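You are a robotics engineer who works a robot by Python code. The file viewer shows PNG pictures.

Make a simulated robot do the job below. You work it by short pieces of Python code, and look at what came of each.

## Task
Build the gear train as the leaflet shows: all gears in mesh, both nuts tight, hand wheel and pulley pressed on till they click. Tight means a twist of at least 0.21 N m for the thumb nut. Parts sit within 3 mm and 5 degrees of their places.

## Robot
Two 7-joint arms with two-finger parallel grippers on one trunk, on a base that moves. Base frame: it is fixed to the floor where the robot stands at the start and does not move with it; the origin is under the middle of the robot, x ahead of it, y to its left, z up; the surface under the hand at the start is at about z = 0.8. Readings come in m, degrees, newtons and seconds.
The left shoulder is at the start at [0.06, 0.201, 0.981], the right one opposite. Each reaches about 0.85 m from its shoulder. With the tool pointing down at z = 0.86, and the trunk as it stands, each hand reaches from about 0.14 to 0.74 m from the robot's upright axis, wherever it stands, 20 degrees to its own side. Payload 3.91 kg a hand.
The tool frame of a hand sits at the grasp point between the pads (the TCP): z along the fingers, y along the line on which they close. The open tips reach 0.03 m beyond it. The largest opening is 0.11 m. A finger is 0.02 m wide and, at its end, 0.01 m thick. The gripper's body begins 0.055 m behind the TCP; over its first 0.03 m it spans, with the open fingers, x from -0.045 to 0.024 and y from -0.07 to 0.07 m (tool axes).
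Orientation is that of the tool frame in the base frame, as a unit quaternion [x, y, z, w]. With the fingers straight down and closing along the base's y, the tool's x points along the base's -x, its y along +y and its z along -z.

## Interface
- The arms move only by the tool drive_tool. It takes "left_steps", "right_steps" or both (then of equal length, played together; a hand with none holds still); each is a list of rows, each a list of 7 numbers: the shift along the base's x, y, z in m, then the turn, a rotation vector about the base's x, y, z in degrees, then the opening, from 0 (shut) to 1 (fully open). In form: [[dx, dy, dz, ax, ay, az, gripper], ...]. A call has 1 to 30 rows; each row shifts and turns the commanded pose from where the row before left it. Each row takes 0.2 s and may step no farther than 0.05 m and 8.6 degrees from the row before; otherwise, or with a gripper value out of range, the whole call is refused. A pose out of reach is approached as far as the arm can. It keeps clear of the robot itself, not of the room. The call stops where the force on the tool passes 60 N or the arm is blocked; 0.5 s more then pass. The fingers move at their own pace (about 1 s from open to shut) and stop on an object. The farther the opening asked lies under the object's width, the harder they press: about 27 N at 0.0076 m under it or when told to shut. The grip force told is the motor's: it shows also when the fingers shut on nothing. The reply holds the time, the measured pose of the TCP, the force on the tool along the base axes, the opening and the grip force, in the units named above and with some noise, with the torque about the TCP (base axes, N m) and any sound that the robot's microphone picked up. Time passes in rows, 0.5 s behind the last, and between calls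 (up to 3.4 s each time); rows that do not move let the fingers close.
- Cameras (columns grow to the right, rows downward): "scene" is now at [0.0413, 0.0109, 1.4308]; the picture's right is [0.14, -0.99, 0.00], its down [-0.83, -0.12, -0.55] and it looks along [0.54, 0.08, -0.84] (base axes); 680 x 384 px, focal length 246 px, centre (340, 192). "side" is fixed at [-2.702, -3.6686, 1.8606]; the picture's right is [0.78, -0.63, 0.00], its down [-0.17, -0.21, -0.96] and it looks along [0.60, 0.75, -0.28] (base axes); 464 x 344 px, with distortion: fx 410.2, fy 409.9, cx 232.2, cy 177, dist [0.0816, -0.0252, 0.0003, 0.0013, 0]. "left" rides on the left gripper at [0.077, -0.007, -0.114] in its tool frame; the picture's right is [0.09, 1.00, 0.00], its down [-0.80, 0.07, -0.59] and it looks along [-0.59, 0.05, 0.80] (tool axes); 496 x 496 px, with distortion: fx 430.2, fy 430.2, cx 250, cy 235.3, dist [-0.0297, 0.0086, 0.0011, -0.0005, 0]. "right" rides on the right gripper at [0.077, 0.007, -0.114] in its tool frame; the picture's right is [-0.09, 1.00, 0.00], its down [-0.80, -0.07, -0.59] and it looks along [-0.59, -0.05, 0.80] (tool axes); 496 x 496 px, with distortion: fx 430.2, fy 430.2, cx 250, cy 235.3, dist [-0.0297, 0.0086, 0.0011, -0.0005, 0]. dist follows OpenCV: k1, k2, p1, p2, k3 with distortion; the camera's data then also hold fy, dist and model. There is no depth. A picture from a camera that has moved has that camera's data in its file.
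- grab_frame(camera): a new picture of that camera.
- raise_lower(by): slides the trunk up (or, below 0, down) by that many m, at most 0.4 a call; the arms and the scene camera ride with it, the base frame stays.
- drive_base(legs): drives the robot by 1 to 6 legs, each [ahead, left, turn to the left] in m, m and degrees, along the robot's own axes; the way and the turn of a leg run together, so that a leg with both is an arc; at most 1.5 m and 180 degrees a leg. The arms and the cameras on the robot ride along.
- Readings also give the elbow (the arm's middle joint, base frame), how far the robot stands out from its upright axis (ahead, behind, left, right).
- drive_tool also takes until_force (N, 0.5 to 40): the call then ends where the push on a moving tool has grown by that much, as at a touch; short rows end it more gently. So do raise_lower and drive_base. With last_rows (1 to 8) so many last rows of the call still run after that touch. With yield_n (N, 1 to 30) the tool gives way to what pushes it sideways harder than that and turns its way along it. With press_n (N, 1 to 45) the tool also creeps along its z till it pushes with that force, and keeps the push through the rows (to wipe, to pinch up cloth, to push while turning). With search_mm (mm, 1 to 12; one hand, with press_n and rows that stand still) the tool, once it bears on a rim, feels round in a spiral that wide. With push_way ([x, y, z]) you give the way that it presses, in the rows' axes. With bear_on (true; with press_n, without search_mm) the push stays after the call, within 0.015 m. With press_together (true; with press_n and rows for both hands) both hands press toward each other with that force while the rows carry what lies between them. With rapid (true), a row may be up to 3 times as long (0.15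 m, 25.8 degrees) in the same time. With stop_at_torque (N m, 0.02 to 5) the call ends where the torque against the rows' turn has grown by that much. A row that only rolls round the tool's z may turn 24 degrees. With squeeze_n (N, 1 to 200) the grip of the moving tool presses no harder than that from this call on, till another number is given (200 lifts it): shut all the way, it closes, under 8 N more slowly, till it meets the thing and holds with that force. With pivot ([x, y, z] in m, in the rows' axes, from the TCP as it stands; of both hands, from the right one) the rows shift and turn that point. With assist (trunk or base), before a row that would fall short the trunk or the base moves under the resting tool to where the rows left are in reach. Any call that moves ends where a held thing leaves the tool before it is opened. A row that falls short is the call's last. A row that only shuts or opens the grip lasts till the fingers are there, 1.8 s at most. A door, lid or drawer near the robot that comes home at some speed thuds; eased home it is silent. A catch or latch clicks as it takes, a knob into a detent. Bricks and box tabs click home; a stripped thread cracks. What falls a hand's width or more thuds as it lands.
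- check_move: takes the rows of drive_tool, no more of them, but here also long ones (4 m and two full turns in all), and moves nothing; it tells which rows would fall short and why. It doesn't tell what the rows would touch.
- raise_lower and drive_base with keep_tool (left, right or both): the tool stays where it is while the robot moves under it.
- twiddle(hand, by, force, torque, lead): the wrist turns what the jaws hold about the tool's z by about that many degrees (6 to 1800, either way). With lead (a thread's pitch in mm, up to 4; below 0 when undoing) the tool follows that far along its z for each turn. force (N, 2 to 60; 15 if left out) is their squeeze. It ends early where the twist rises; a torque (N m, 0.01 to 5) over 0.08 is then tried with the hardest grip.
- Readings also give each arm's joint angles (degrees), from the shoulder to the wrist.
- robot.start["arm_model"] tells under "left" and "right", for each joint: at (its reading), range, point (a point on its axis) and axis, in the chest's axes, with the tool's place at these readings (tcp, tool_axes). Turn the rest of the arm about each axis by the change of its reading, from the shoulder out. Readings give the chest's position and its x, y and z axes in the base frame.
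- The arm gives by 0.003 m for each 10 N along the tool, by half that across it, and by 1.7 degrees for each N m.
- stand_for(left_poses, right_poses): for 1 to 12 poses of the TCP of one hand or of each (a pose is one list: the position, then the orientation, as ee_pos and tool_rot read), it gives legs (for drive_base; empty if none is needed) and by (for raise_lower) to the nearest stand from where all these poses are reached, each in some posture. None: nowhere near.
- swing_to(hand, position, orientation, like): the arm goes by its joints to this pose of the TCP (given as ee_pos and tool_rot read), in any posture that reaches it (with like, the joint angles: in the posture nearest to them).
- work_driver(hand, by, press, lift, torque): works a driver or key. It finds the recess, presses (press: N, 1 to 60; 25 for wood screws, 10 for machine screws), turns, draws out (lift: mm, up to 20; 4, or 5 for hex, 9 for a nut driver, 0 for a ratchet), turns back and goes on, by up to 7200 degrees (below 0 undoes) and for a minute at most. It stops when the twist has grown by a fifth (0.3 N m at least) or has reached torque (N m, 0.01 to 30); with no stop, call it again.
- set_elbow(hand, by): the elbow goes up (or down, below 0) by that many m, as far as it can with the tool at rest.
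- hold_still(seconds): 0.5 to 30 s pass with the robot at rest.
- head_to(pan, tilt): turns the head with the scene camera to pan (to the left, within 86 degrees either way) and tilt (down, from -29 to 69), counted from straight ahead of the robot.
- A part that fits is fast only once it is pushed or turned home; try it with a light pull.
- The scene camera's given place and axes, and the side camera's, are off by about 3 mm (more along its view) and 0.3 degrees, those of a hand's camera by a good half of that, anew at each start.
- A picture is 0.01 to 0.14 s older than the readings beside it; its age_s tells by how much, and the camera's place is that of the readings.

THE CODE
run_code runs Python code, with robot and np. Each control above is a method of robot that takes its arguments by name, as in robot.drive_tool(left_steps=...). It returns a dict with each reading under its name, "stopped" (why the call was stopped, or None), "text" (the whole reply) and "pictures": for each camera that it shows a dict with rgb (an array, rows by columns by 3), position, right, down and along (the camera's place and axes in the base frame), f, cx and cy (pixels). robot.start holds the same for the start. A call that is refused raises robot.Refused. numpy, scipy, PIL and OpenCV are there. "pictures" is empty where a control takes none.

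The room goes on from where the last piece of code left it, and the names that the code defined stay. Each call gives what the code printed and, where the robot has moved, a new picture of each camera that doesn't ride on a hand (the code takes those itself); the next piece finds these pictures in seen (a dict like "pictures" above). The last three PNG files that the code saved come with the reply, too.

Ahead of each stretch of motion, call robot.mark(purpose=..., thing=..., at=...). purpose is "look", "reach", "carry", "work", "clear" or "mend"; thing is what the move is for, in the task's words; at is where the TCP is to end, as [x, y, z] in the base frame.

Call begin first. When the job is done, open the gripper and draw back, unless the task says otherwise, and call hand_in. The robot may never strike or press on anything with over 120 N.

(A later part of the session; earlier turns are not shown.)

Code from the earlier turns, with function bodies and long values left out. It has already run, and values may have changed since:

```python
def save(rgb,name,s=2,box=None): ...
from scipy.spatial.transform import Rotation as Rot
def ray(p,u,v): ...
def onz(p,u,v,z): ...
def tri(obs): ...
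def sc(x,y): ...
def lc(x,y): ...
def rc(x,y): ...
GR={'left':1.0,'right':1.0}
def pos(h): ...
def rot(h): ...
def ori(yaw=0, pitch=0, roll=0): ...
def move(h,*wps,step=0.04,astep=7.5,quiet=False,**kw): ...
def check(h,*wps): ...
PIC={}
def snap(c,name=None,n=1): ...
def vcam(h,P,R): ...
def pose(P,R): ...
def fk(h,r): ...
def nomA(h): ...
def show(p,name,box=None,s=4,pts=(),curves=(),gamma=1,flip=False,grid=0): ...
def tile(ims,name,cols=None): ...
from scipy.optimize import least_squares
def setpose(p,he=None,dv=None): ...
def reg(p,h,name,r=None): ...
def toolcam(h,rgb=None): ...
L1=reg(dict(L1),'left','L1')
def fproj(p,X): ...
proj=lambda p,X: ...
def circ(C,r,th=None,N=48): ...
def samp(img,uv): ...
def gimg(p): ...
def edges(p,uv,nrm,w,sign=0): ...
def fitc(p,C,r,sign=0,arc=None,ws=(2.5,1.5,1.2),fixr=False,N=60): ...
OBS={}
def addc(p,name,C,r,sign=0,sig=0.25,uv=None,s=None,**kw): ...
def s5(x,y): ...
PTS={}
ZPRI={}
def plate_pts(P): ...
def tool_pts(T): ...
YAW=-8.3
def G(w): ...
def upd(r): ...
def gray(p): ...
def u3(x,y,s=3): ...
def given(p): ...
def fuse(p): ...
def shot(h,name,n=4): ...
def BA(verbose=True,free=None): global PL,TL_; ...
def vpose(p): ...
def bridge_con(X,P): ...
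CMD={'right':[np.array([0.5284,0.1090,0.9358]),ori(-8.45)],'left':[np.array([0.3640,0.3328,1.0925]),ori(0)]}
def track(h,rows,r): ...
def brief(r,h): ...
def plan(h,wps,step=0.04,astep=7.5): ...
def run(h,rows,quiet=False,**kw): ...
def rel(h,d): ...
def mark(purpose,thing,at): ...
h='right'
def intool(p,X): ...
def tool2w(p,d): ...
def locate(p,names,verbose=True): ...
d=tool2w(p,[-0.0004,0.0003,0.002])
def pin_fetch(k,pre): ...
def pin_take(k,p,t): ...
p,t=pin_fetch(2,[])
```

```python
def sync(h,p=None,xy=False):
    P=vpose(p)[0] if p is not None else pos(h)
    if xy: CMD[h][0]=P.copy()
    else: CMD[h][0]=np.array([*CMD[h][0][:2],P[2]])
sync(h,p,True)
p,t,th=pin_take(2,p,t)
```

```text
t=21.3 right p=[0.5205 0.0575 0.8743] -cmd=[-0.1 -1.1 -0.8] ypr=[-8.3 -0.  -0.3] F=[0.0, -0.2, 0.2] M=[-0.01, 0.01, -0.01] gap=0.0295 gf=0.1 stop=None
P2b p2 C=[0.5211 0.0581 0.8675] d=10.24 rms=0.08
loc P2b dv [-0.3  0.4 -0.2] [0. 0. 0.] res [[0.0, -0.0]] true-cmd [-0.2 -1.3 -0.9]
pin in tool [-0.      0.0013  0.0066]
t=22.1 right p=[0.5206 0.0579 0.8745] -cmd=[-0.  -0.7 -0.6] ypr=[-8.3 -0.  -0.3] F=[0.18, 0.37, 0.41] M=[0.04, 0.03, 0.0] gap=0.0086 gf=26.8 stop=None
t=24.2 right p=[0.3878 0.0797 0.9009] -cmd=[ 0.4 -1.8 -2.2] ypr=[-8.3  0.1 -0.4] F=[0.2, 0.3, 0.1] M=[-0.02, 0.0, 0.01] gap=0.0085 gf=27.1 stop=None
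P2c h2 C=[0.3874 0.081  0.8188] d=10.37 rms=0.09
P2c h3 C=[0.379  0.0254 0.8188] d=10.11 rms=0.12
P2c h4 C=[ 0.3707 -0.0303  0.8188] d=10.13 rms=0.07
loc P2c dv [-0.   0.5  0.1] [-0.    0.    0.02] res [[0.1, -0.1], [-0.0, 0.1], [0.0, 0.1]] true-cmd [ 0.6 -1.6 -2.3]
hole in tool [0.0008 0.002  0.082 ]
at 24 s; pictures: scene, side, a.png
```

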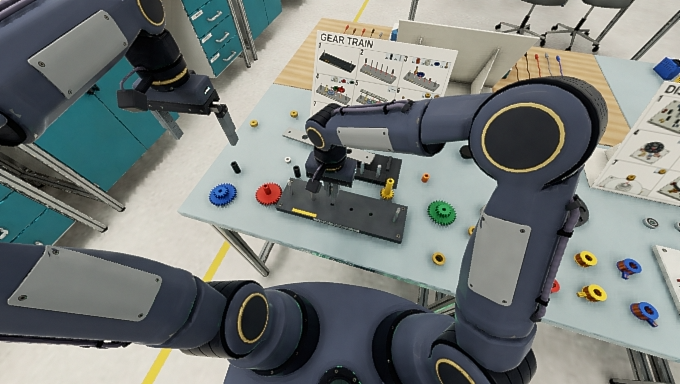

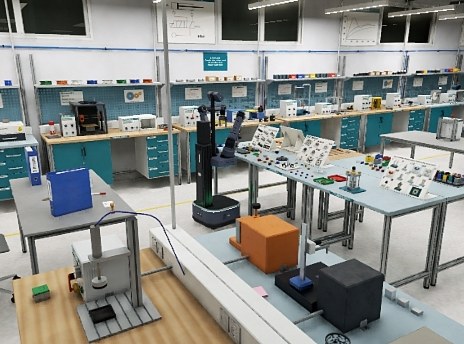

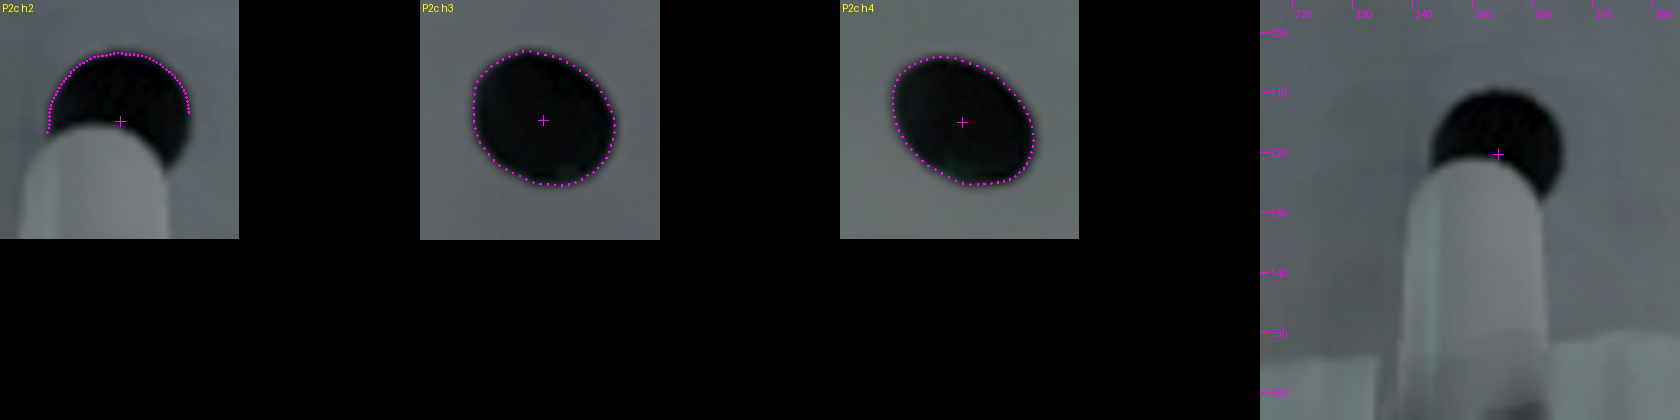

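```python
def track(h,rows,r):
    if r['stopped']:
        # commanded pose lies on the rows' line, as far as the tool got
        P,R=CMD[h]; m=np.array(r[h+'_ee_pos'])-OFF[h]; best=(np.linalg.norm(m-P),P,R)
        import re; k=re.search(r'row (\d+)',r['stopped']); kk=int(k.group(1)) if k else len(rows)
        for w in rows[:kk]:
            for s in np.linspace(0,1,21)[1:]:
                q=P+s*np.array(w[:3]); e=np.linalg.norm(m-q)
                if e<best[0]+1e-6: best=(e,q,Rot.from_rotvec(s*np.array(w[3:6]),degrees=True)*R)
            P=P+np.array(w[:3]); R=Rot.from_rotvec(w[3:6],degrees=True)*R
        CMD[h]=[best[1],best[2]]
        if (Rot.from_quat(r[h+'_tool_rot'])*best[2].inv()).magnitude()>np.radians(1.5): CMD[h][1]=Rot.from_quat(r[h+'_tool_rot'])
    else:
        for w in rows: CMD[h]=[CMD[h][0]+np.array(w[:3]),Rot.from_rotvec(w[3:6],degrees=True)*CMD[h][1]]
    GR[h]=rows[-1][6]
OFF={'left':np.zeros(3),'right':np.zeros(3)}
def pin_insert(p,t,th,ex=0.0003):
    d=tool2w(p,[th[0]-ex,th[1]-0.0002,0]); gap=th[2]-(t[2]+0.0635); print('corr',d,'gap',gap)
    r=move(h,(rel(h,d+[0,0,-(gap-0.004)]),None,None,0.005),(rel(h,d+[0,0,-gap-0.021]),None,None,0.003),until_force=8)
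    print('pin top z',pos(h)[2]-t[2]); return r
r=pin_insert(p,t,th)
p=shot(h,'P2d'); show(p,'a.png',(150,80,350,260),4,grid=10,gamma=.7)
```

```text
corr [-0.0002  0.0018 -0.    ] gap 0.011816157151536555
t=27.0 right p=[0.3869 0.0825 0.8744] -cmd=[-0.2 -0.8 -0. ] ypr=[-8.1 -0.2 -0.1] F=[-0.9, 0.6, -0.2] M=[0.06, -0.05, 0.01] gap=0.0085 gf=27.0 stop=stopped in row 11 (right hand): the force on the tool changed by as much as was asked; the commanded pose now lies on the row's line, as far along as the tool got
   > stopped in row 11 (right hand): the force on the tool changed by as much as was asked; the commanded pose now lies on the row's line, as far along as the tool got
pin top z 0.8677526198008177
at 27 s; pictures: scene, side, a.png
```

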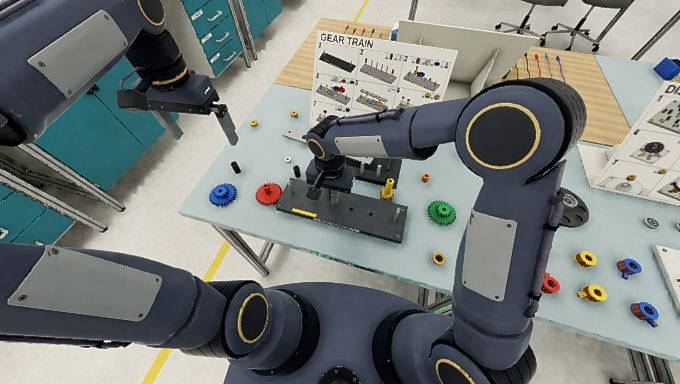

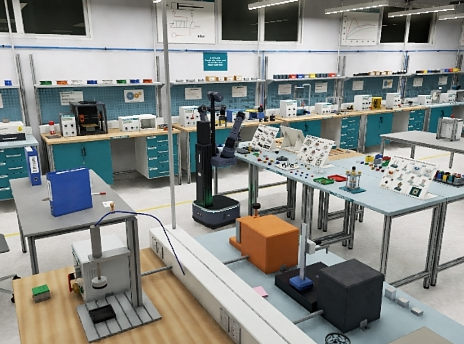

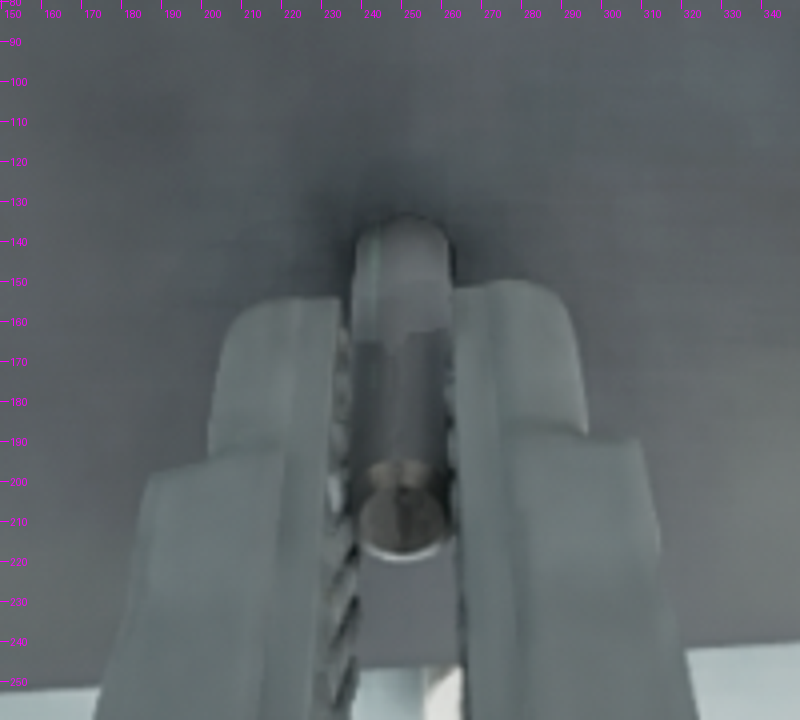

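```python
mark('clear','pin 2',rel(h,[0,0,0.03]))
move(h,(None,None,G(.03)),quiet=True)
p,t=pin_fetch(3,[])
p,t,th=pin_take(3,p,t)
assert np.linalg.norm(th[:2])<0.004
r=pin_insert(p,t,th)
p=shot(h,'P3d'); show(p,'b.png',(150,80,350,260),4,grid=10,gamma=.7)
```

```text
t=29.9 right p=[0.5138 0.0074 0.9094] -cmd=[ 0.5 -1.7  1.4] ypr=[-8.1 -0.1 -0.2] F=[0.3, 0.3, 0.6] M=[0.03, 0.0, -0.03] gap=0.0295 gf=0.0 stop=None
P3a p3 C=[0.5125 0.0093 0.8675] d=10.42 rms=0.12
loc P3a dv [ 0.6 -0.2  0.3] [-0.   -0.01 -0.  ] res [[-0.0, 0.1]] true-cmd [ 0.9 -1.5  1.4]
pin in tool [0.0012 0.0015 0.0419]
t=30.9 right p=[0.5139 0.0085 0.873 ] -cmd=[ 1.5 -2.1 -0.7] ypr=[-8.1 -0.2 -0.2] F=[0.2, 0.2, -0.5] M=[0.0, -0.01, 0.0] gap=0.0295 gf=0.1 stop=None
P3b p3 C=[0.5138 0.009  0.8675] d=10.36 rms=0.10
loc P3b dv [-0.4 -0.  -0.2] [-0.  0.  0.] res [[-0.0, -0.0]] true-cmd [ 1.8 -1.8 -0.5]
pin in tool [0.0009 0.0001 0.0057]
t=31.9 right p=[0.5138 0.009  0.8741] -cmd=[ 1.4 -1.6  0.4] ypr=[-8.1 -0.1 -0.2] F=[-0.22, 0.29, -0.07] M=[0.0, 0.01, -0.01] gap=0.0087 gf=27.3 stop=None
t=34.2 right p=[0.3802 0.0249 0.9028] -cmd=[ 1.1 -0.9  1.1] ypr=[-8.3 -0.1 -0.3] F=[0.4, 0.6, -0.3] M=[0.01, 0.01, 0.02] gap=0.0087 gf=27.0 stop=None
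P3c h3 C=[0.3797 0.0251 0.8188] d=10.17 rms=0.16
P3c h4 C=[ 0.3713 -0.0309  0.8188] d=10.14 rms=0.09
loc P3c dv [-0.4  0.7 -0.5] [0.01 0.01 0.01] res [[-0.0, -0.1], [0.1, 0.0]] true-cmd [ 0.4 -1.7 -0. ]
hole in tool [0.0008 0.002  0.0828]
corr [-0.0003  0.0019 -0.    ] gap 0.0136492951167628
t=37.0 right p=[0.3801 0.0265 0.8748] -cmd=[ 1.3 -1.2 -0. ] ypr=[-8.1 -0.6 -0.3] F=[1.7, -2.1, -1.6] M=[-0.09, -0.04, -0.03] gap=0.0087 gf=27.1 stop=stopped in row 11 (right hand): the force on the tool changed by as much as was asked; the commanded pose now lies on the row's line, as far along as the tool got
   > stopped in row 11 (right hand): the force on the tool changed by as much as was asked; the commanded pose now lies on the row's line, as far along as the tool got
pin top z 0.8691016688384593
at 37 s; pictures: scene, side, a.png, b.png
```

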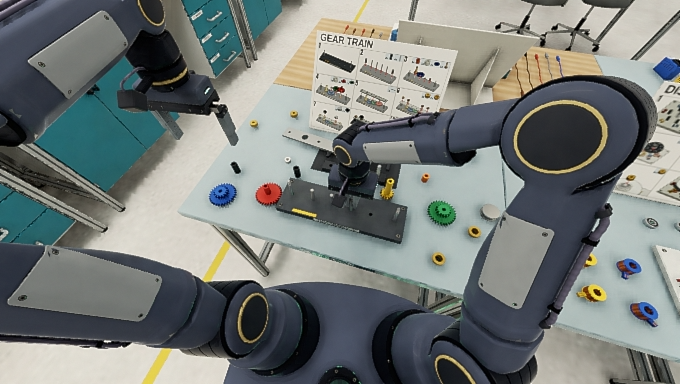

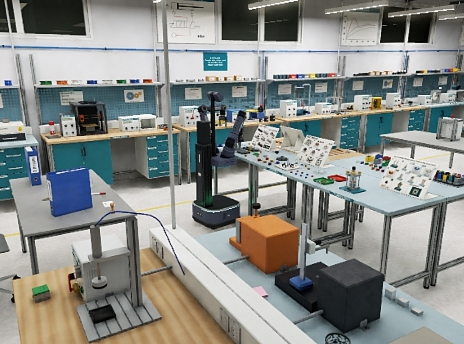

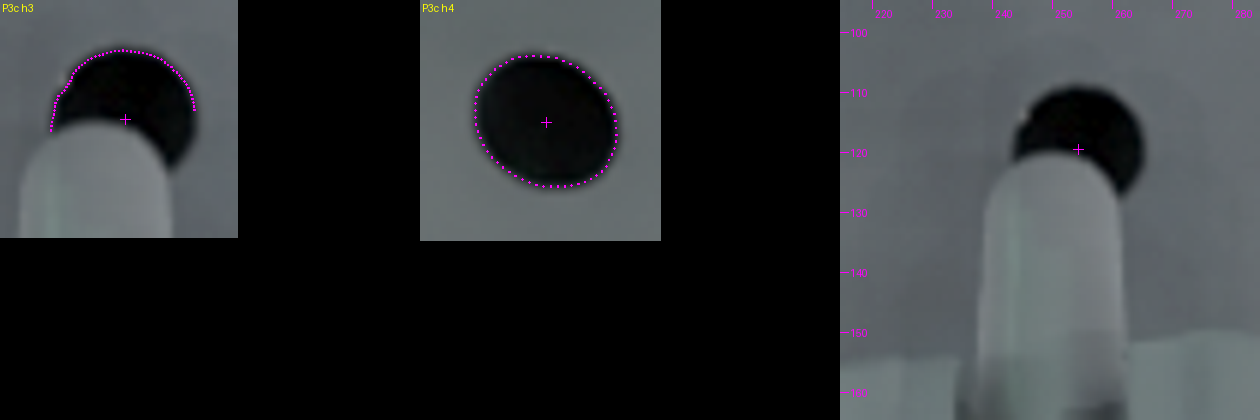

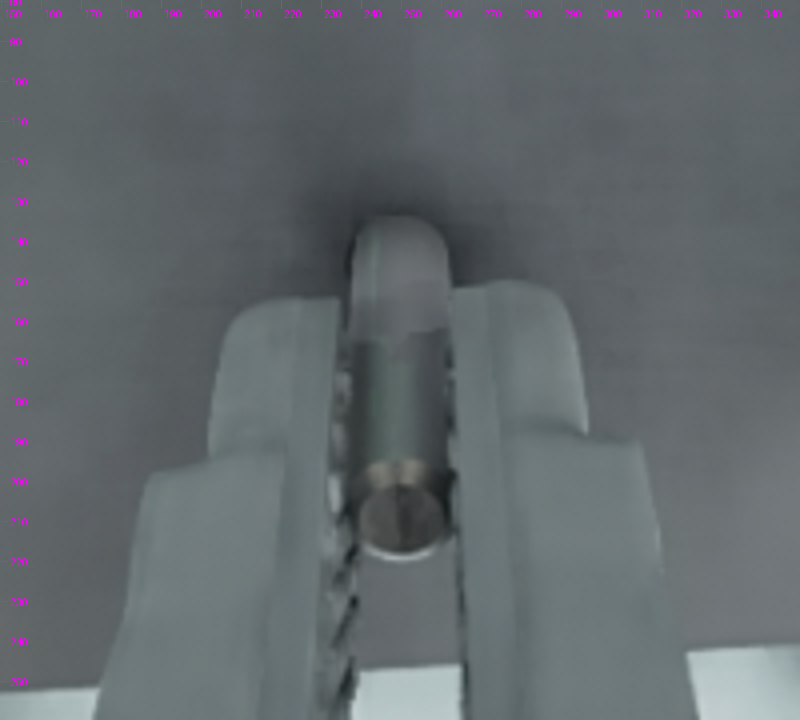

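```python
CMD[h][0]=CMD[h][0]+[0.0008,-0.0014,0]
mark('clear','pin 3',rel(h,[0,0,0.03]))
move(h,(None,None,G(.03)),quiet=True)
p,t=pin_fetch(4,[])
p,t,th=pin_take(4,p,t)
assert np.linalg.norm(th[:2])<0.004
r=pin_insert(p,t,th)
p=shot(h,'P4d'); show(p,'b.png',s=3,grid=20,gamma=.7); show(PIC['P4c'],'c.png',s=3,grid=20,gamma=.7,pts=fproj(PIC['P4c'],np.array([PTS[k] for k in ('stR','stR0','sFR','sNR','yel','h3')])))
```

```text
t=39.7 right p=[ 0.5055 -0.0425  0.9059] -cmd=[-0.4 -2.1 -2.1] ypr=[-8.1 -0.4 -0.1] F=[-0.4, -0.3, 0.0] M=[0.04, 0.02, 0.04] gap=0.0296 gf=0.1 stop=None
P4a p4 C=[ 0.507  -0.0406  0.8675] d=10.22 rms=0.13
loc P4a dv [-0.9  0.2 -0.4] [0.   0.01 0.  ] res [[-0.0, -0.1]] true-cmd [-0.8 -1.1 -2.9]
pin in tool [-0.0004  0.0012  0.0377]
t=40.8 right p=[ 0.5063 -0.0393  0.8759] -cmd=[-0.3 -0.  -2. ] ypr=[-8.1 -0.4 -0.1] F=[-0.1, -1.0, 0.2] M=[0.0, 0.02, 0.0] gap=0.0296 gf=0.1 stop=None
P4b p4 C=[ 0.507  -0.04    0.8675] d=10.17 rms=0.07
loc P4b dv [-0.9 -0.4 -0.4] [-0.  0. -0.] res [[-0.0, -0.1]] true-cmd [-1.7 -0.4 -1.9]
pin in tool [-0.001  -0.0006  0.0086]
t=41.7 right p=[ 0.5064 -0.0398  0.8759] -cmd=[-0.2 -0.5 -2. ] ypr=[-8.1 -0.2 -0.1] F=[0.38, -0.1, -0.02] M=[-0.03, 0.0, -0.02] gap=0.0088 gf=27.6 stop=None
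t=43.8 right p=[ 0.3696 -0.0296  0.9041] -cmd=[-1.2  0.3 -1.8] ypr=[-8.3 -0.2 -0.1] F=[0.3, 0.4, -0.3] M=[0.01, 0.01, 0.01] gap=0.0088 gf=27.1 stop=None
P4c h4 C=[ 0.3712 -0.0296  0.8188] d=10.12 rms=0.12
P4c sFR C=[ 0.4016 -0.1189  0.8212] d=4.38 rms=0.05
loc P4c dv [-0.3 -0.3 -0.1] [-0.01  0.01  0.01] res [[-0.1, -0.0], [0.0, 0.0]] true-cmd [-1.5  0.2 -1.6]
hole in tool [-0.0011  0.0002  0.0855]
corr [ 0.0014 -0.0002  0.    ] gap 0.013423046656047086
t=46.6 right p=[ 0.371  -0.0293  0.8762] -cmd=[-1.2  0.9 -0. ] ypr=[-8.3 -0.2  0. ] F=[-1.3, 1.7, -1.3] M=[0.04, 0.06, -0.01] gap=0.0088 gf=26.6 stop=stopped in row 11 (right hand): the force on the tool changed by as much as was asked; the commanded pose now lies on the row's line, as far along as the tool got
   > stopped in row 11 (right hand): the force on the tool changed by as much as was asked; the commanded pose now lies on the row's line, as far along as the tool got
pin top z 0.8676344247954824
at 47 s; pictures: scene, side, a.png, b.png, c.png
```

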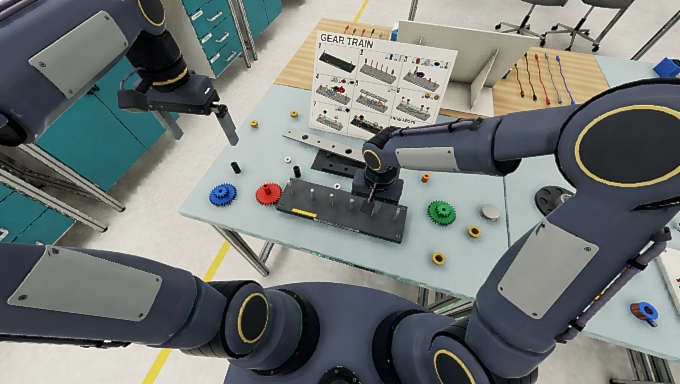

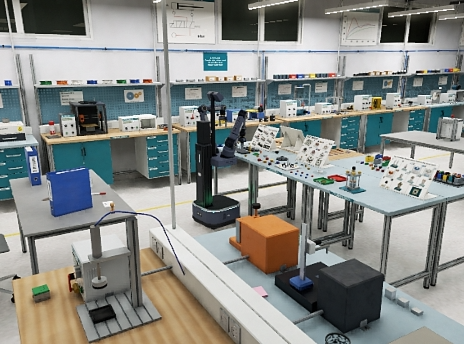

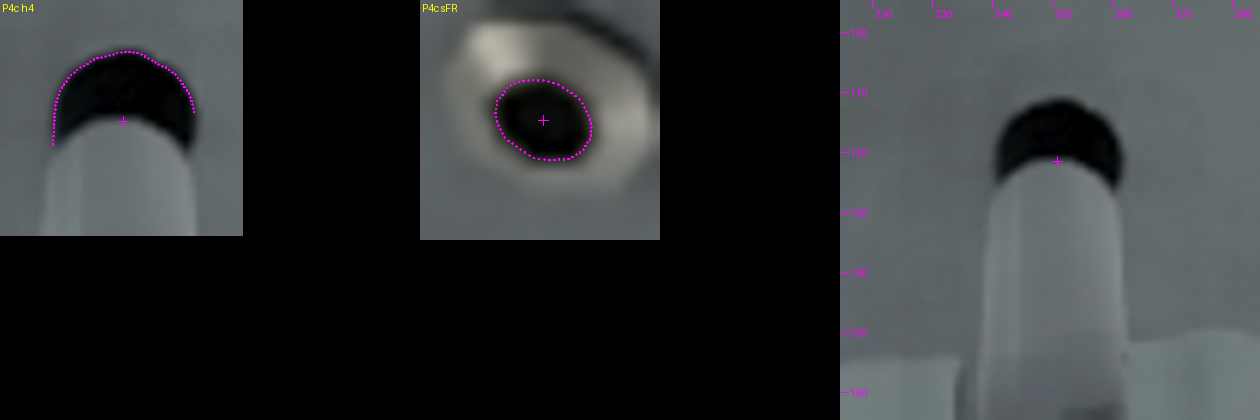

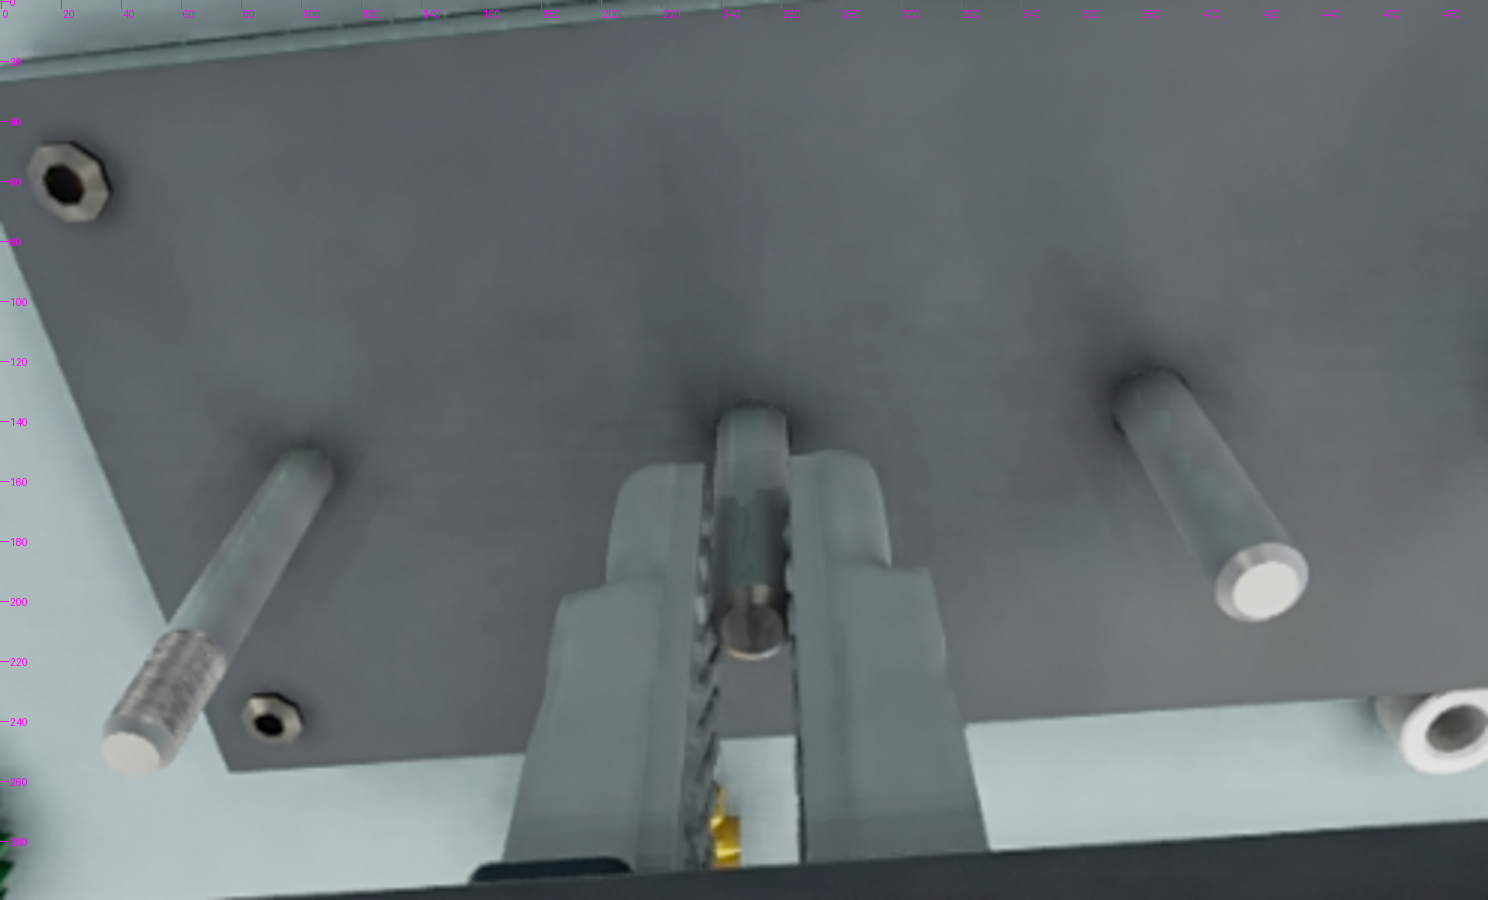

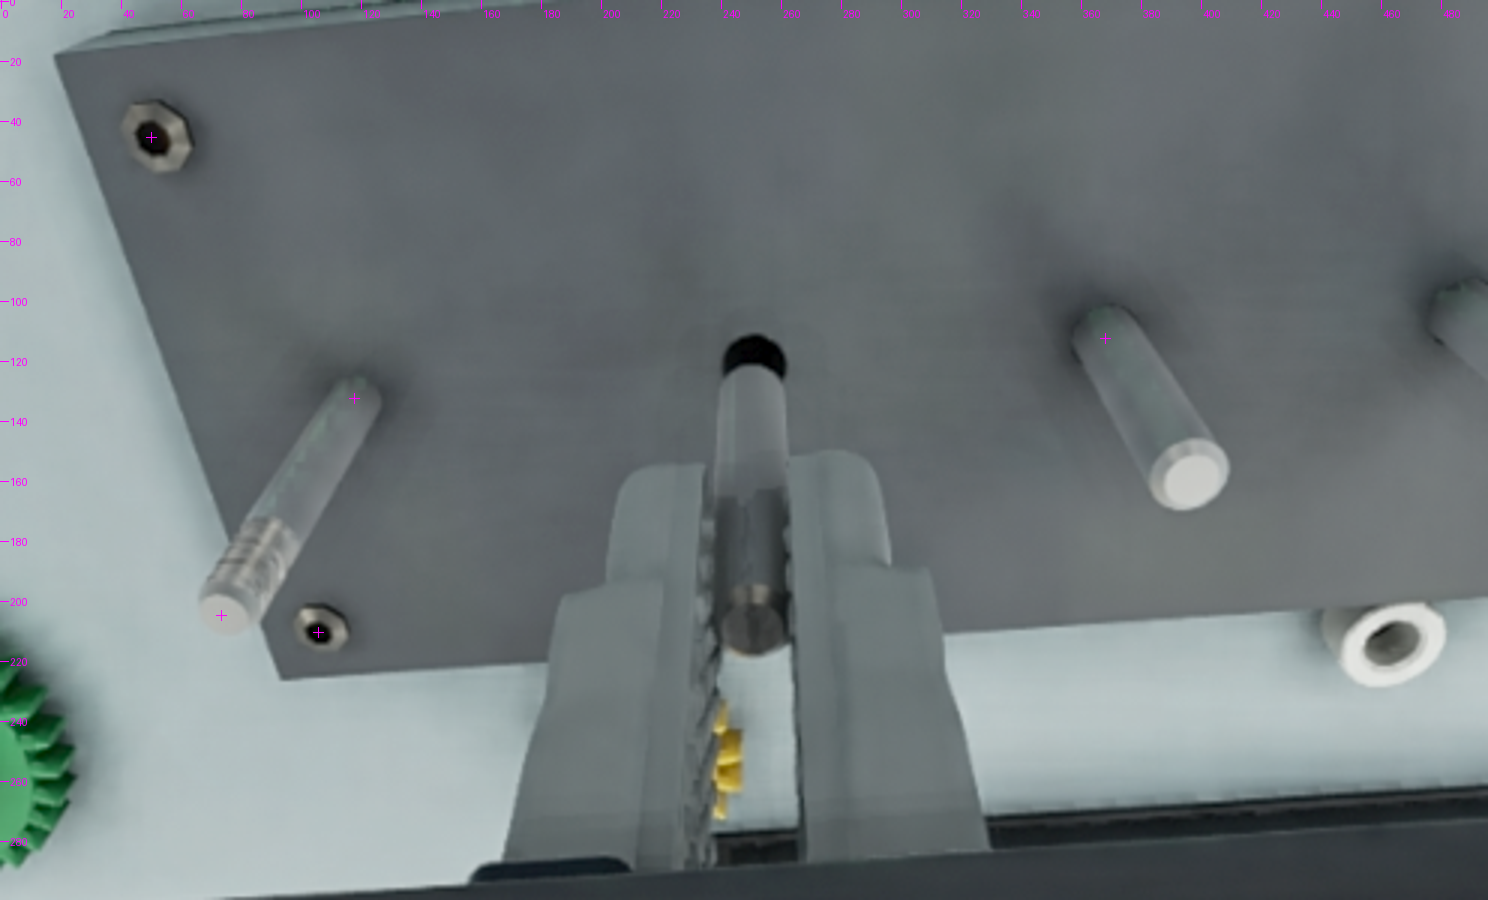

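```python
ims=[]
for v,uvs,uvp in (('P4c',(226,614),(1191,478)),('P4d',(133,753),(1264,588))):
    p=PIC[v]
    ims.append(addc(p,'sNR',PTS['sNR'],.0023,1)); ims.append(addc(p,'sFR',PTS['sFR'],.0023,1))
    ims.append(addc(p,'stR',PTS['stR'],.003,-1,uv=u3(*uvs),ws=(1.5,1.0,1.0),sig=.4))
    ims.append(addc(p,'q3',0.8685,.0035,-1,uv=u3(*uvp),ws=(1.2,1.0,1.0)))
ims.append(addc(PIC['P4c'],'w2',PTS['w2'],.0052,1))
ims.append(addc(PIC['R5'],'stL',PTS['stL'],.003,-1,uv=u3(1290,508),ws=(1.2,1.0,1.0),sig=.4))
ims.append(addc(PIC['R5'],'sl2',PTS['sl2'],.009,0,ws=(2,1.2,1.0),arc=(-140,140)))
ims.append(addc(L1,'sl2',PTS['sl2'],.009,0,ws=(1.5,1.2,1.0),arc=(-140,140),sig=.4))
ims.append(addc(L1,'sl1',PTS['sl1'],.009,0,ws=(1.5,1.2,1.0),arc=(-140,140),sig=.4))
tile(ims,'a.png',5)
for k in [k for k in OBS if k[0] in ('P2a','P2b','P3a','P3b','P4a','P4b','R7','R8') or k in (('L1','stL'),('R0','stR'))]: del OBS[k]
ZPRI['q3']=(0.8685,.0015)
BA(free=['q3','w2','sl1','sl2','yel','p1'])
print(PTS['h3'],PTS['stL'],PTS['stR'])
```

```text
P4c sNR C=[ 0.316  -0.1064  0.8212] d=4.69 rms=0.09
P4c sFR C=[ 0.4012 -0.1192  0.8212] d=4.37 rms=0.05
P4c stR C=[ 0.361  -0.0948  0.8847] d=5.73 rms=0.05
P4c q3 C=[0.379  0.026  0.8685] d=6.97 rms=0.05
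P4d sNR C=[ 0.316  -0.1066  0.8212] d=4.75 rms=0.09
P4d sFR C=[ 0.4015 -0.1194  0.8212] d=4.37 rms=0.07
P4d stR C=[ 0.3613 -0.095   0.8847] d=5.81 rms=0.05
P4d q3 C=[0.3795 0.0263 0.8685] d=7.36 rms=0.15
P4c w2 C=[0.4571 0.0776 0.8106] d=10.34 rms=0.12
R5 stL C=[0.4054 0.2024 0.8847] d=6.02 rms=0.10
R5 sl2 C=[0.4881 0.2086 0.8375] d=19.68 rms=0.11
L1 sl2 C=[0.488  0.2085 0.8375] d=19.62 rms=0.11
L1 sl1 C=[0.4762 0.4038 0.8375] d=19.84 rms=0.13
cost 20.6 n 314
left [0.67 1.83 0.34] [-0.06  0.01 -0.15] sd [0.45 0.19 0.8 ] [0.06 0.09 0.06]
right [ 0.89 -0.24 -0.39] [ 0.02  0.04 -0.02] sd [0.45 0.2  0.8 ] [0.05 0.08 0.06]
scene [-1.16 -2.63 -3.82] [-0.12  0.23 -0.14] sd [1.82 2.13 2.03] [0.16 0.18 0.11]
plate {'x': (0.3833, 0.0005), 'y': (0.0535, 0.0003), 'yaw': (-0.1474, 0.0011), 'z': (0.819, 0.001), 'pitch': (0.0563, 0.0001), 'sa': (0.1682, 0.0003), 'sb': (0.0431, 0.0001), 'sz': (0.0025, 0.0003), 'st': (0.1503, 0.0003), 'sth': (0.0658, 0.0003)}
tool {'w': 0.0096, 'z': 0.0287, 'g': 0.0554, 'sx': 0.0231, 'sy': 0.0252, 'sz': -0.0643}
  yel [ 0.4553 -0.0736  0.8705] [1.7 0.5 3.7]
  w2 [0.4577 0.078  0.8104] [0.9 0.5 1.4]
  sl1 [0.4762 0.4034 0.8378] [0.8 0.7 1.1]
  sl2 [0.488  0.2083 0.8378] [0.8 0.4 1.1]
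  p1 [0.5279 0.1081 0.8675] [0.6 0.3 1. ]
  q3 [0.3791 0.026  0.869 ] [1.  0.5 1.3]
[0.3792 0.0257 0.819 ] [0.4054 0.2022 0.8848] [ 0.3613 -0.0951  0.8848]
at 47 s; pictures: a.png
```

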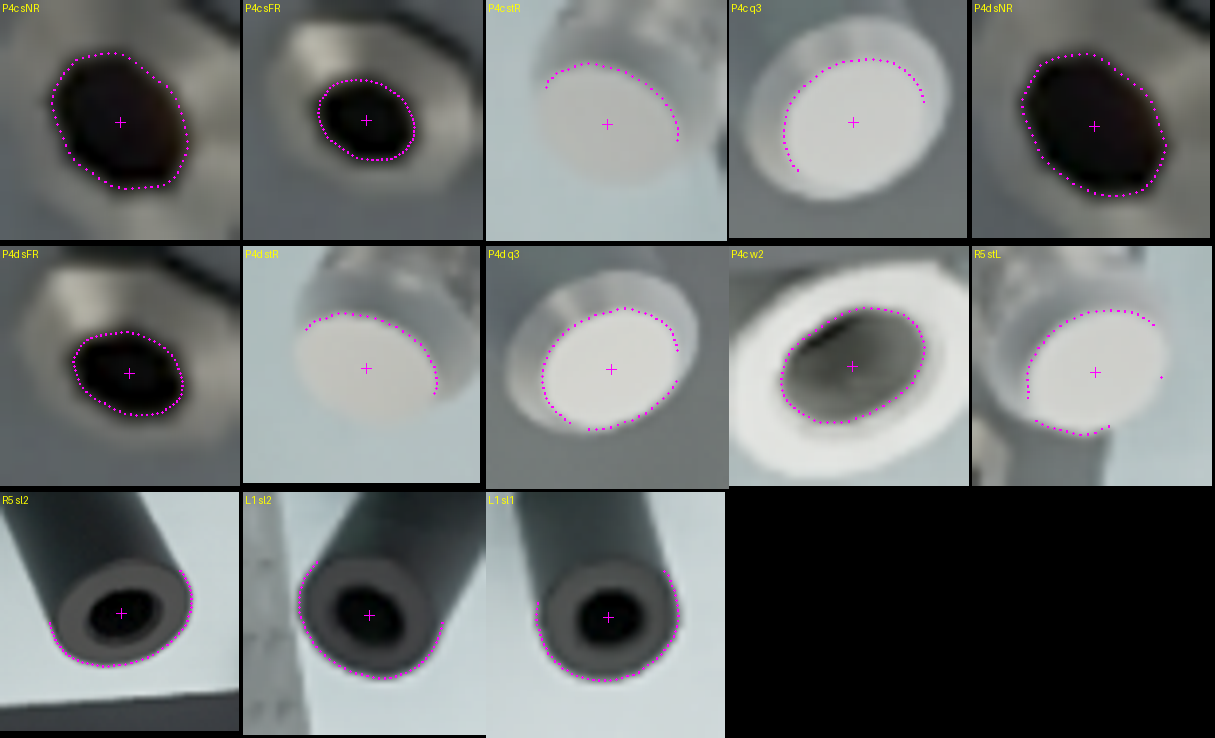

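```python
def fitz(p,xy,r,z0,arc,sign=0,w=2.5,N=40):
    th=np.radians(np.linspace(arc[0],arc[1],N)); z=z0
    for ww in (w,1.5,1.2):
        uv=fproj(p,circ([*xy,z],r,th)); t=fproj(p,circ([*xy,z],r,th+.01))-uv; n=np.stack([t[:,1],-t[:,0]],1); n/=np.linalg.norm(n,axis=1)[:,None]; n*=np.sign(((uv-proj(p,[*xy,z]))*n).sum(1))[:,None]
        E,m=edges(p,uv,n,ww,sign); wt=np.minimum(m/(np.percentile(m,70)+1e-6),1)
        z=least_squares(lambda y:wt*((fproj(p,circ([*xy,y[0]],r,th))-E)*n).sum(1),[z],loss='cauchy',f_scale=.3,x_scale=1e-3).x[0]
    return z
print('table z',fitz(PIC['R5'],PTS['sl2'][:2],.0099,0.801,(150,260),1),fitz(L1,PTS['sl2'][:2],.0099,0.801,(100,200),1),fitz(L1,PTS['sl1'][:2],.0099,0.801,(140,240),1))
def stretch(rows,n):
    if len(rows)==n: return rows
    a=np.array(rows); c=np.vstack([np.zeros(6),np.cumsum(a[:,:6],0)]); s=np.linspace(0,len(rows),n+1)
    ci=np.stack([np.interp(s,np.arange(len(rows)+1),c[:,k]) for k in range(6)],1); g=a[np.minimum((s[1:]-1e-6).astype(int),len(rows)-1),6]
    return [[float(x) for x in [*d,gg]] for d,gg in zip(np.diff(ci,axis=0),g)]
def move2(lw,rw,step=0.04,astep=7.5,mode='stretch',lpad=0,rpad=0,**kw):
    L=plan('left',lw,step,astep); R=plan('right',rw,step,astep)
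    L=[[0.]*6+[GR['left']]]*lpad+L; R=[[0.]*6+[GR['right']]]*rpad+R; n=max(len(L),len(R))
    if mode=='stretch': L,R=stretch(L,n),stretch(R,n)
    else: L=L+[[0.]*6+[L[-1][6]]]*(n-len(L)); R=R+[[0.]*6+[R[-1][6]]]*(n-len(R))
    while L:
        r=upd(robot.drive_tool(left_steps=L[:30],right_steps=R[:30],**kw)); track('left',L[:30],r); track('right',R[:30],r); L,R=L[30:],R[30:]
        if r['stopped']: break
    brief(r,'left'); brief(r,'right'); return r
mark('clear','pin 4',rel(h,[0,0,0.03]))
move(h,(None,None,G(.03)),quiet=True)
X1,X2=PTS['sl1'],PTS['sl2']; c=CMD['right'][0]
mark('reach','black sleeves',[X2[0],X2[1],0.845])
r=move2([([X1[0]-.01,X1[1]-.005,0.93],ori(YAW),G(.045)),([X1[0],X1[1],0.90],None,None,.02),([X1[0],X1[1],0.885],None,None,.01)],
        [([c[0],c[1],0.908],None,None,0.02),([c[0]+.025,c[1]+.02,0.93],None,None),([X2[0]-.005,X2[1]-.03,0.925],ori(YAW),G(.045)),([X2[0],X2[1],0.90],None,None),([X2[0],X2[1],0.885],None,None,.01)])
ims=[]
for hh,n in (('left','sl1'),('right','sl2')):
    p=shot(hh,n+'a'); ims.append(addc(p,n,PTS[n],.0099,0,arc=(-140,140),ws=(4,2,1.2))); print(intool(p,onz(p,*OBS[(p['name'],n)][:2],PTS[n][2])))
tile(ims,'a.png'); show(PIC['sl1a'],'b.png',s=2); show(PIC['sl2a'],'c.png',s=2)
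```

```text
table z 0.799683873232811 0.8000963303192626 0.8001239784119694
t=50.9 left p=[0.4762 0.402  0.8844] -cmd=[ 0.  -1.4 -0.6] ypr=[-8.4  0.3 -0.3] F=[0.3, 0.5, -0.1] M=[-0.01, -0.03, 0.0] gap=0.0451 gf=0.1 stop=None
t=50.9 right p=[0.489  0.2091 0.8848] -cmd=[ 1.   0.8 -0.2] ypr=[-8.1 -0.2  0. ] F=[0.2, -0.2, 0.2] M=[0.0, 0.03, 0.0] gap=0.0447 gf=0.0 stop=None
sl1a sl1 C=[0.4773 0.4028 0.8378] d=20.02 rms=0.10
[-0.0005  0.0013  0.0474]
sl2a sl2 C=[0.4877 0.2078 0.8378] d=19.81 rms=0.12
[ 0.0007 -0.001   0.0467]
at 51 s; pictures: scene, side, a.png, b.png, c.png
```

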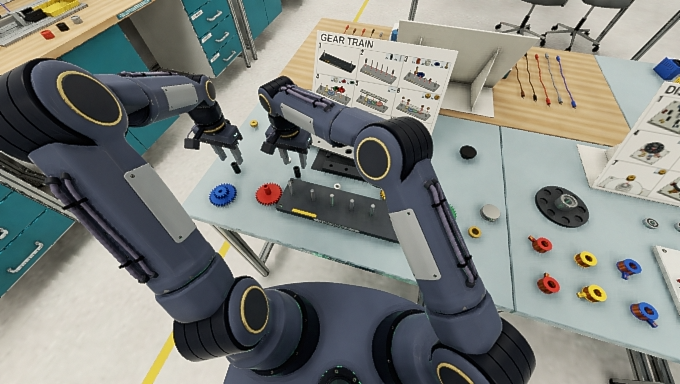

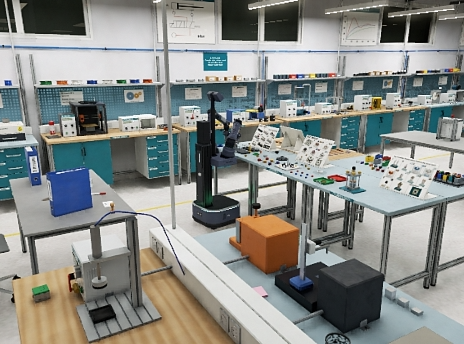

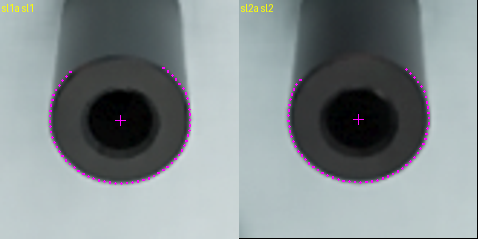

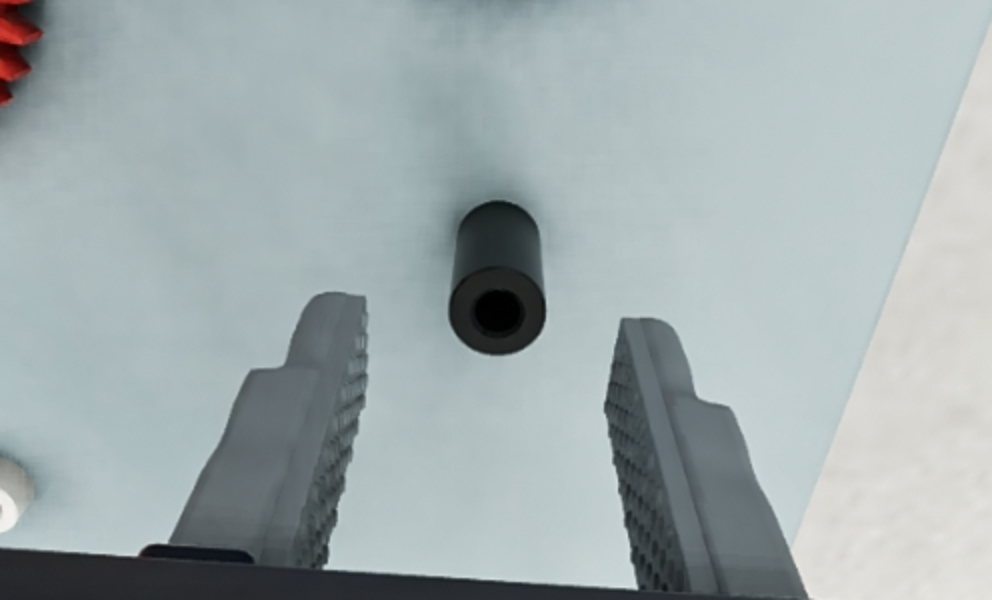

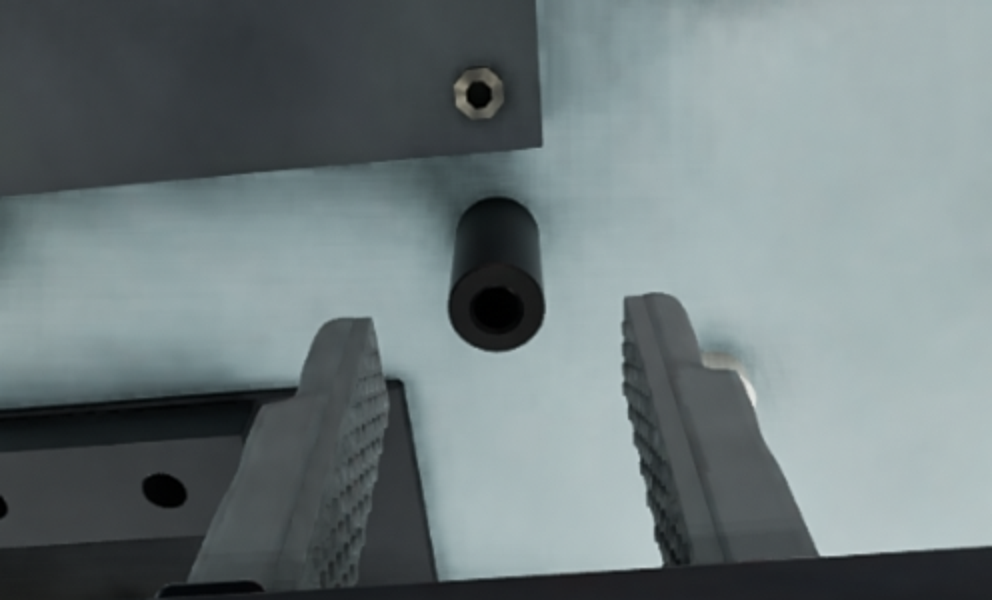

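```python
def seen_tool(p,n,z=None): return intool(p,onz(p,*OBS[(p['name'],n)][:2],PTS[n][2] if z is None else z))
W={}
for hh,n in (('left','sl1'),('right','sl2')):
    p=PIC[n+'a']; d=tool2w(p,seen_tool(p,n)-[0,0,0.0075]); W[hh]=[(rel(hh,[d[0],d[1],-0.015]),None,None),(rel(hh,d),None,None,.013)]
move2(W['left'],W['right'])
r=move2([(None,None,0)],[(None,None,0)])
TT={}; ims=[]
for hh,n in (('left','sl1'),('right','sl2')):
    p=shot(hh,n+'b'); ims.append(addc(p,n,PTS[n],.0099,0,arc=[(-60,60),(130,230)],ws=(4,2,1.2),fixr=True)); TT[hh]=seen_tool(p,n); print(TT[hh]); del OBS[(n+'b',n)]
tile(ims,'a.png')
assert all(0.016<r[hh+'_finger_gap']<0.021 for hh in W)
A,B=PTS['stL'],PTS['stR']; zh=0.8848+0.008+0.0455
mark('carry','black sleeves',[B[0],B[1],0.865])
r=move2([(rel('left',[0,0,0.03]),None,None,.02),(rel('left',[-0.015,-0.02,0.095]),None,None,.03),([A[0]+.005,A[1]+.03,zh+.02],None,None,.025),([A[0],A[1],zh+.012],None,None,.02),([A[0],A[1],zh],None,None,.006)],
        [(rel('right',[0,0,0.03]),None,None,.03),(rel('right',[0,-0.03,0.10]),None,None),([B[0]+.02,B[1]+.03,zh+.02],None,None,.045),([B[0],B[1],zh+.012],None,None),([B[0],B[1],zh],None,None,.006)])
for hh,n,f in (('left','sl1','b.png'),('right','sl2','c.png')):
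    p=shot(hh,n+'c'); show(p,f,s=3,grid=20,gamma=.7,pts=fproj(p,np.array([PTS[k] for k in ('stR','stR0','stL','stL0','sFR','sNR','sFL','sNL','h1','h4')])))
```

```text
t=51.9 left p=[0.4746 0.4027 0.8458] -cmd=[-2.  -1.9  0.7] ypr=[-8.4  0.3 -0.3] F=[-0.4, 1.1, -0.1] M=[-0.01, -0.02, -0.05] gap=0.0451 gf=0.1 stop=None
t=51.9 right p=[0.4872 0.2066 0.8448] -cmd=[-0.1 -0.8 -1. ] ypr=[-8.1 -0.2 -0.1] F=[0.2, 0.5, 0.3] M=[-0.01, 0.01, 0.0] gap=0.0447 gf=0.0 stop=None
t=53.1 left p=[0.4751 0.4029 0.8453] -cmd=[-1.5 -1.7  0.2] ypr=[-8.3  0.1 -0.2] F=[0.15, -0.15, 0.02] M=[0.01, -0.03, 0.0] gap=0.0185 gf=26.7 stop=None
t=53.1 right p=[0.4874 0.207  0.8451] -cmd=[ 0.1 -0.4 -0.7] ypr=[-8.1 -0.1 -0.2] F=[-0.07, 0.02, -0.21] M=[-0.02, -0.02, -0.02] gap=0.0188 gf=27.3 stop=None
sl1b sl1 C=[0.4777 0.4028 0.8378] d=19.80 rms=0.07
[-0.0015  0.0001  0.0078]
sl2b sl2 C=[0.4876 0.2073 0.8378] d=19.80 rms=0.07
[ 0.0001 -0.0002  0.0075]
t=57.4 left p=[0.4054 0.2015 0.9393] -cmd=[-0.  -0.7  1. ] ypr=[-8.3  0.1 -0.1] F=[0.7, 0.5, -0.7] M=[0.0, 0.0, 0.02] gap=0.0185 gf=26.8 stop=None
t=57.4 right p=[ 0.3603 -0.0927  0.938 ] -cmd=[-1.   2.4 -0.3] ypr=[-8.1 -0.1 -0.2] F=[0.5, 0.5, -0.1] M=[0.0, 0.03, 0.0] gap=0.0188 gf=27.2 stop=None
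at 57 s; pictures: scene, side, a.png, b.png, c.png
```

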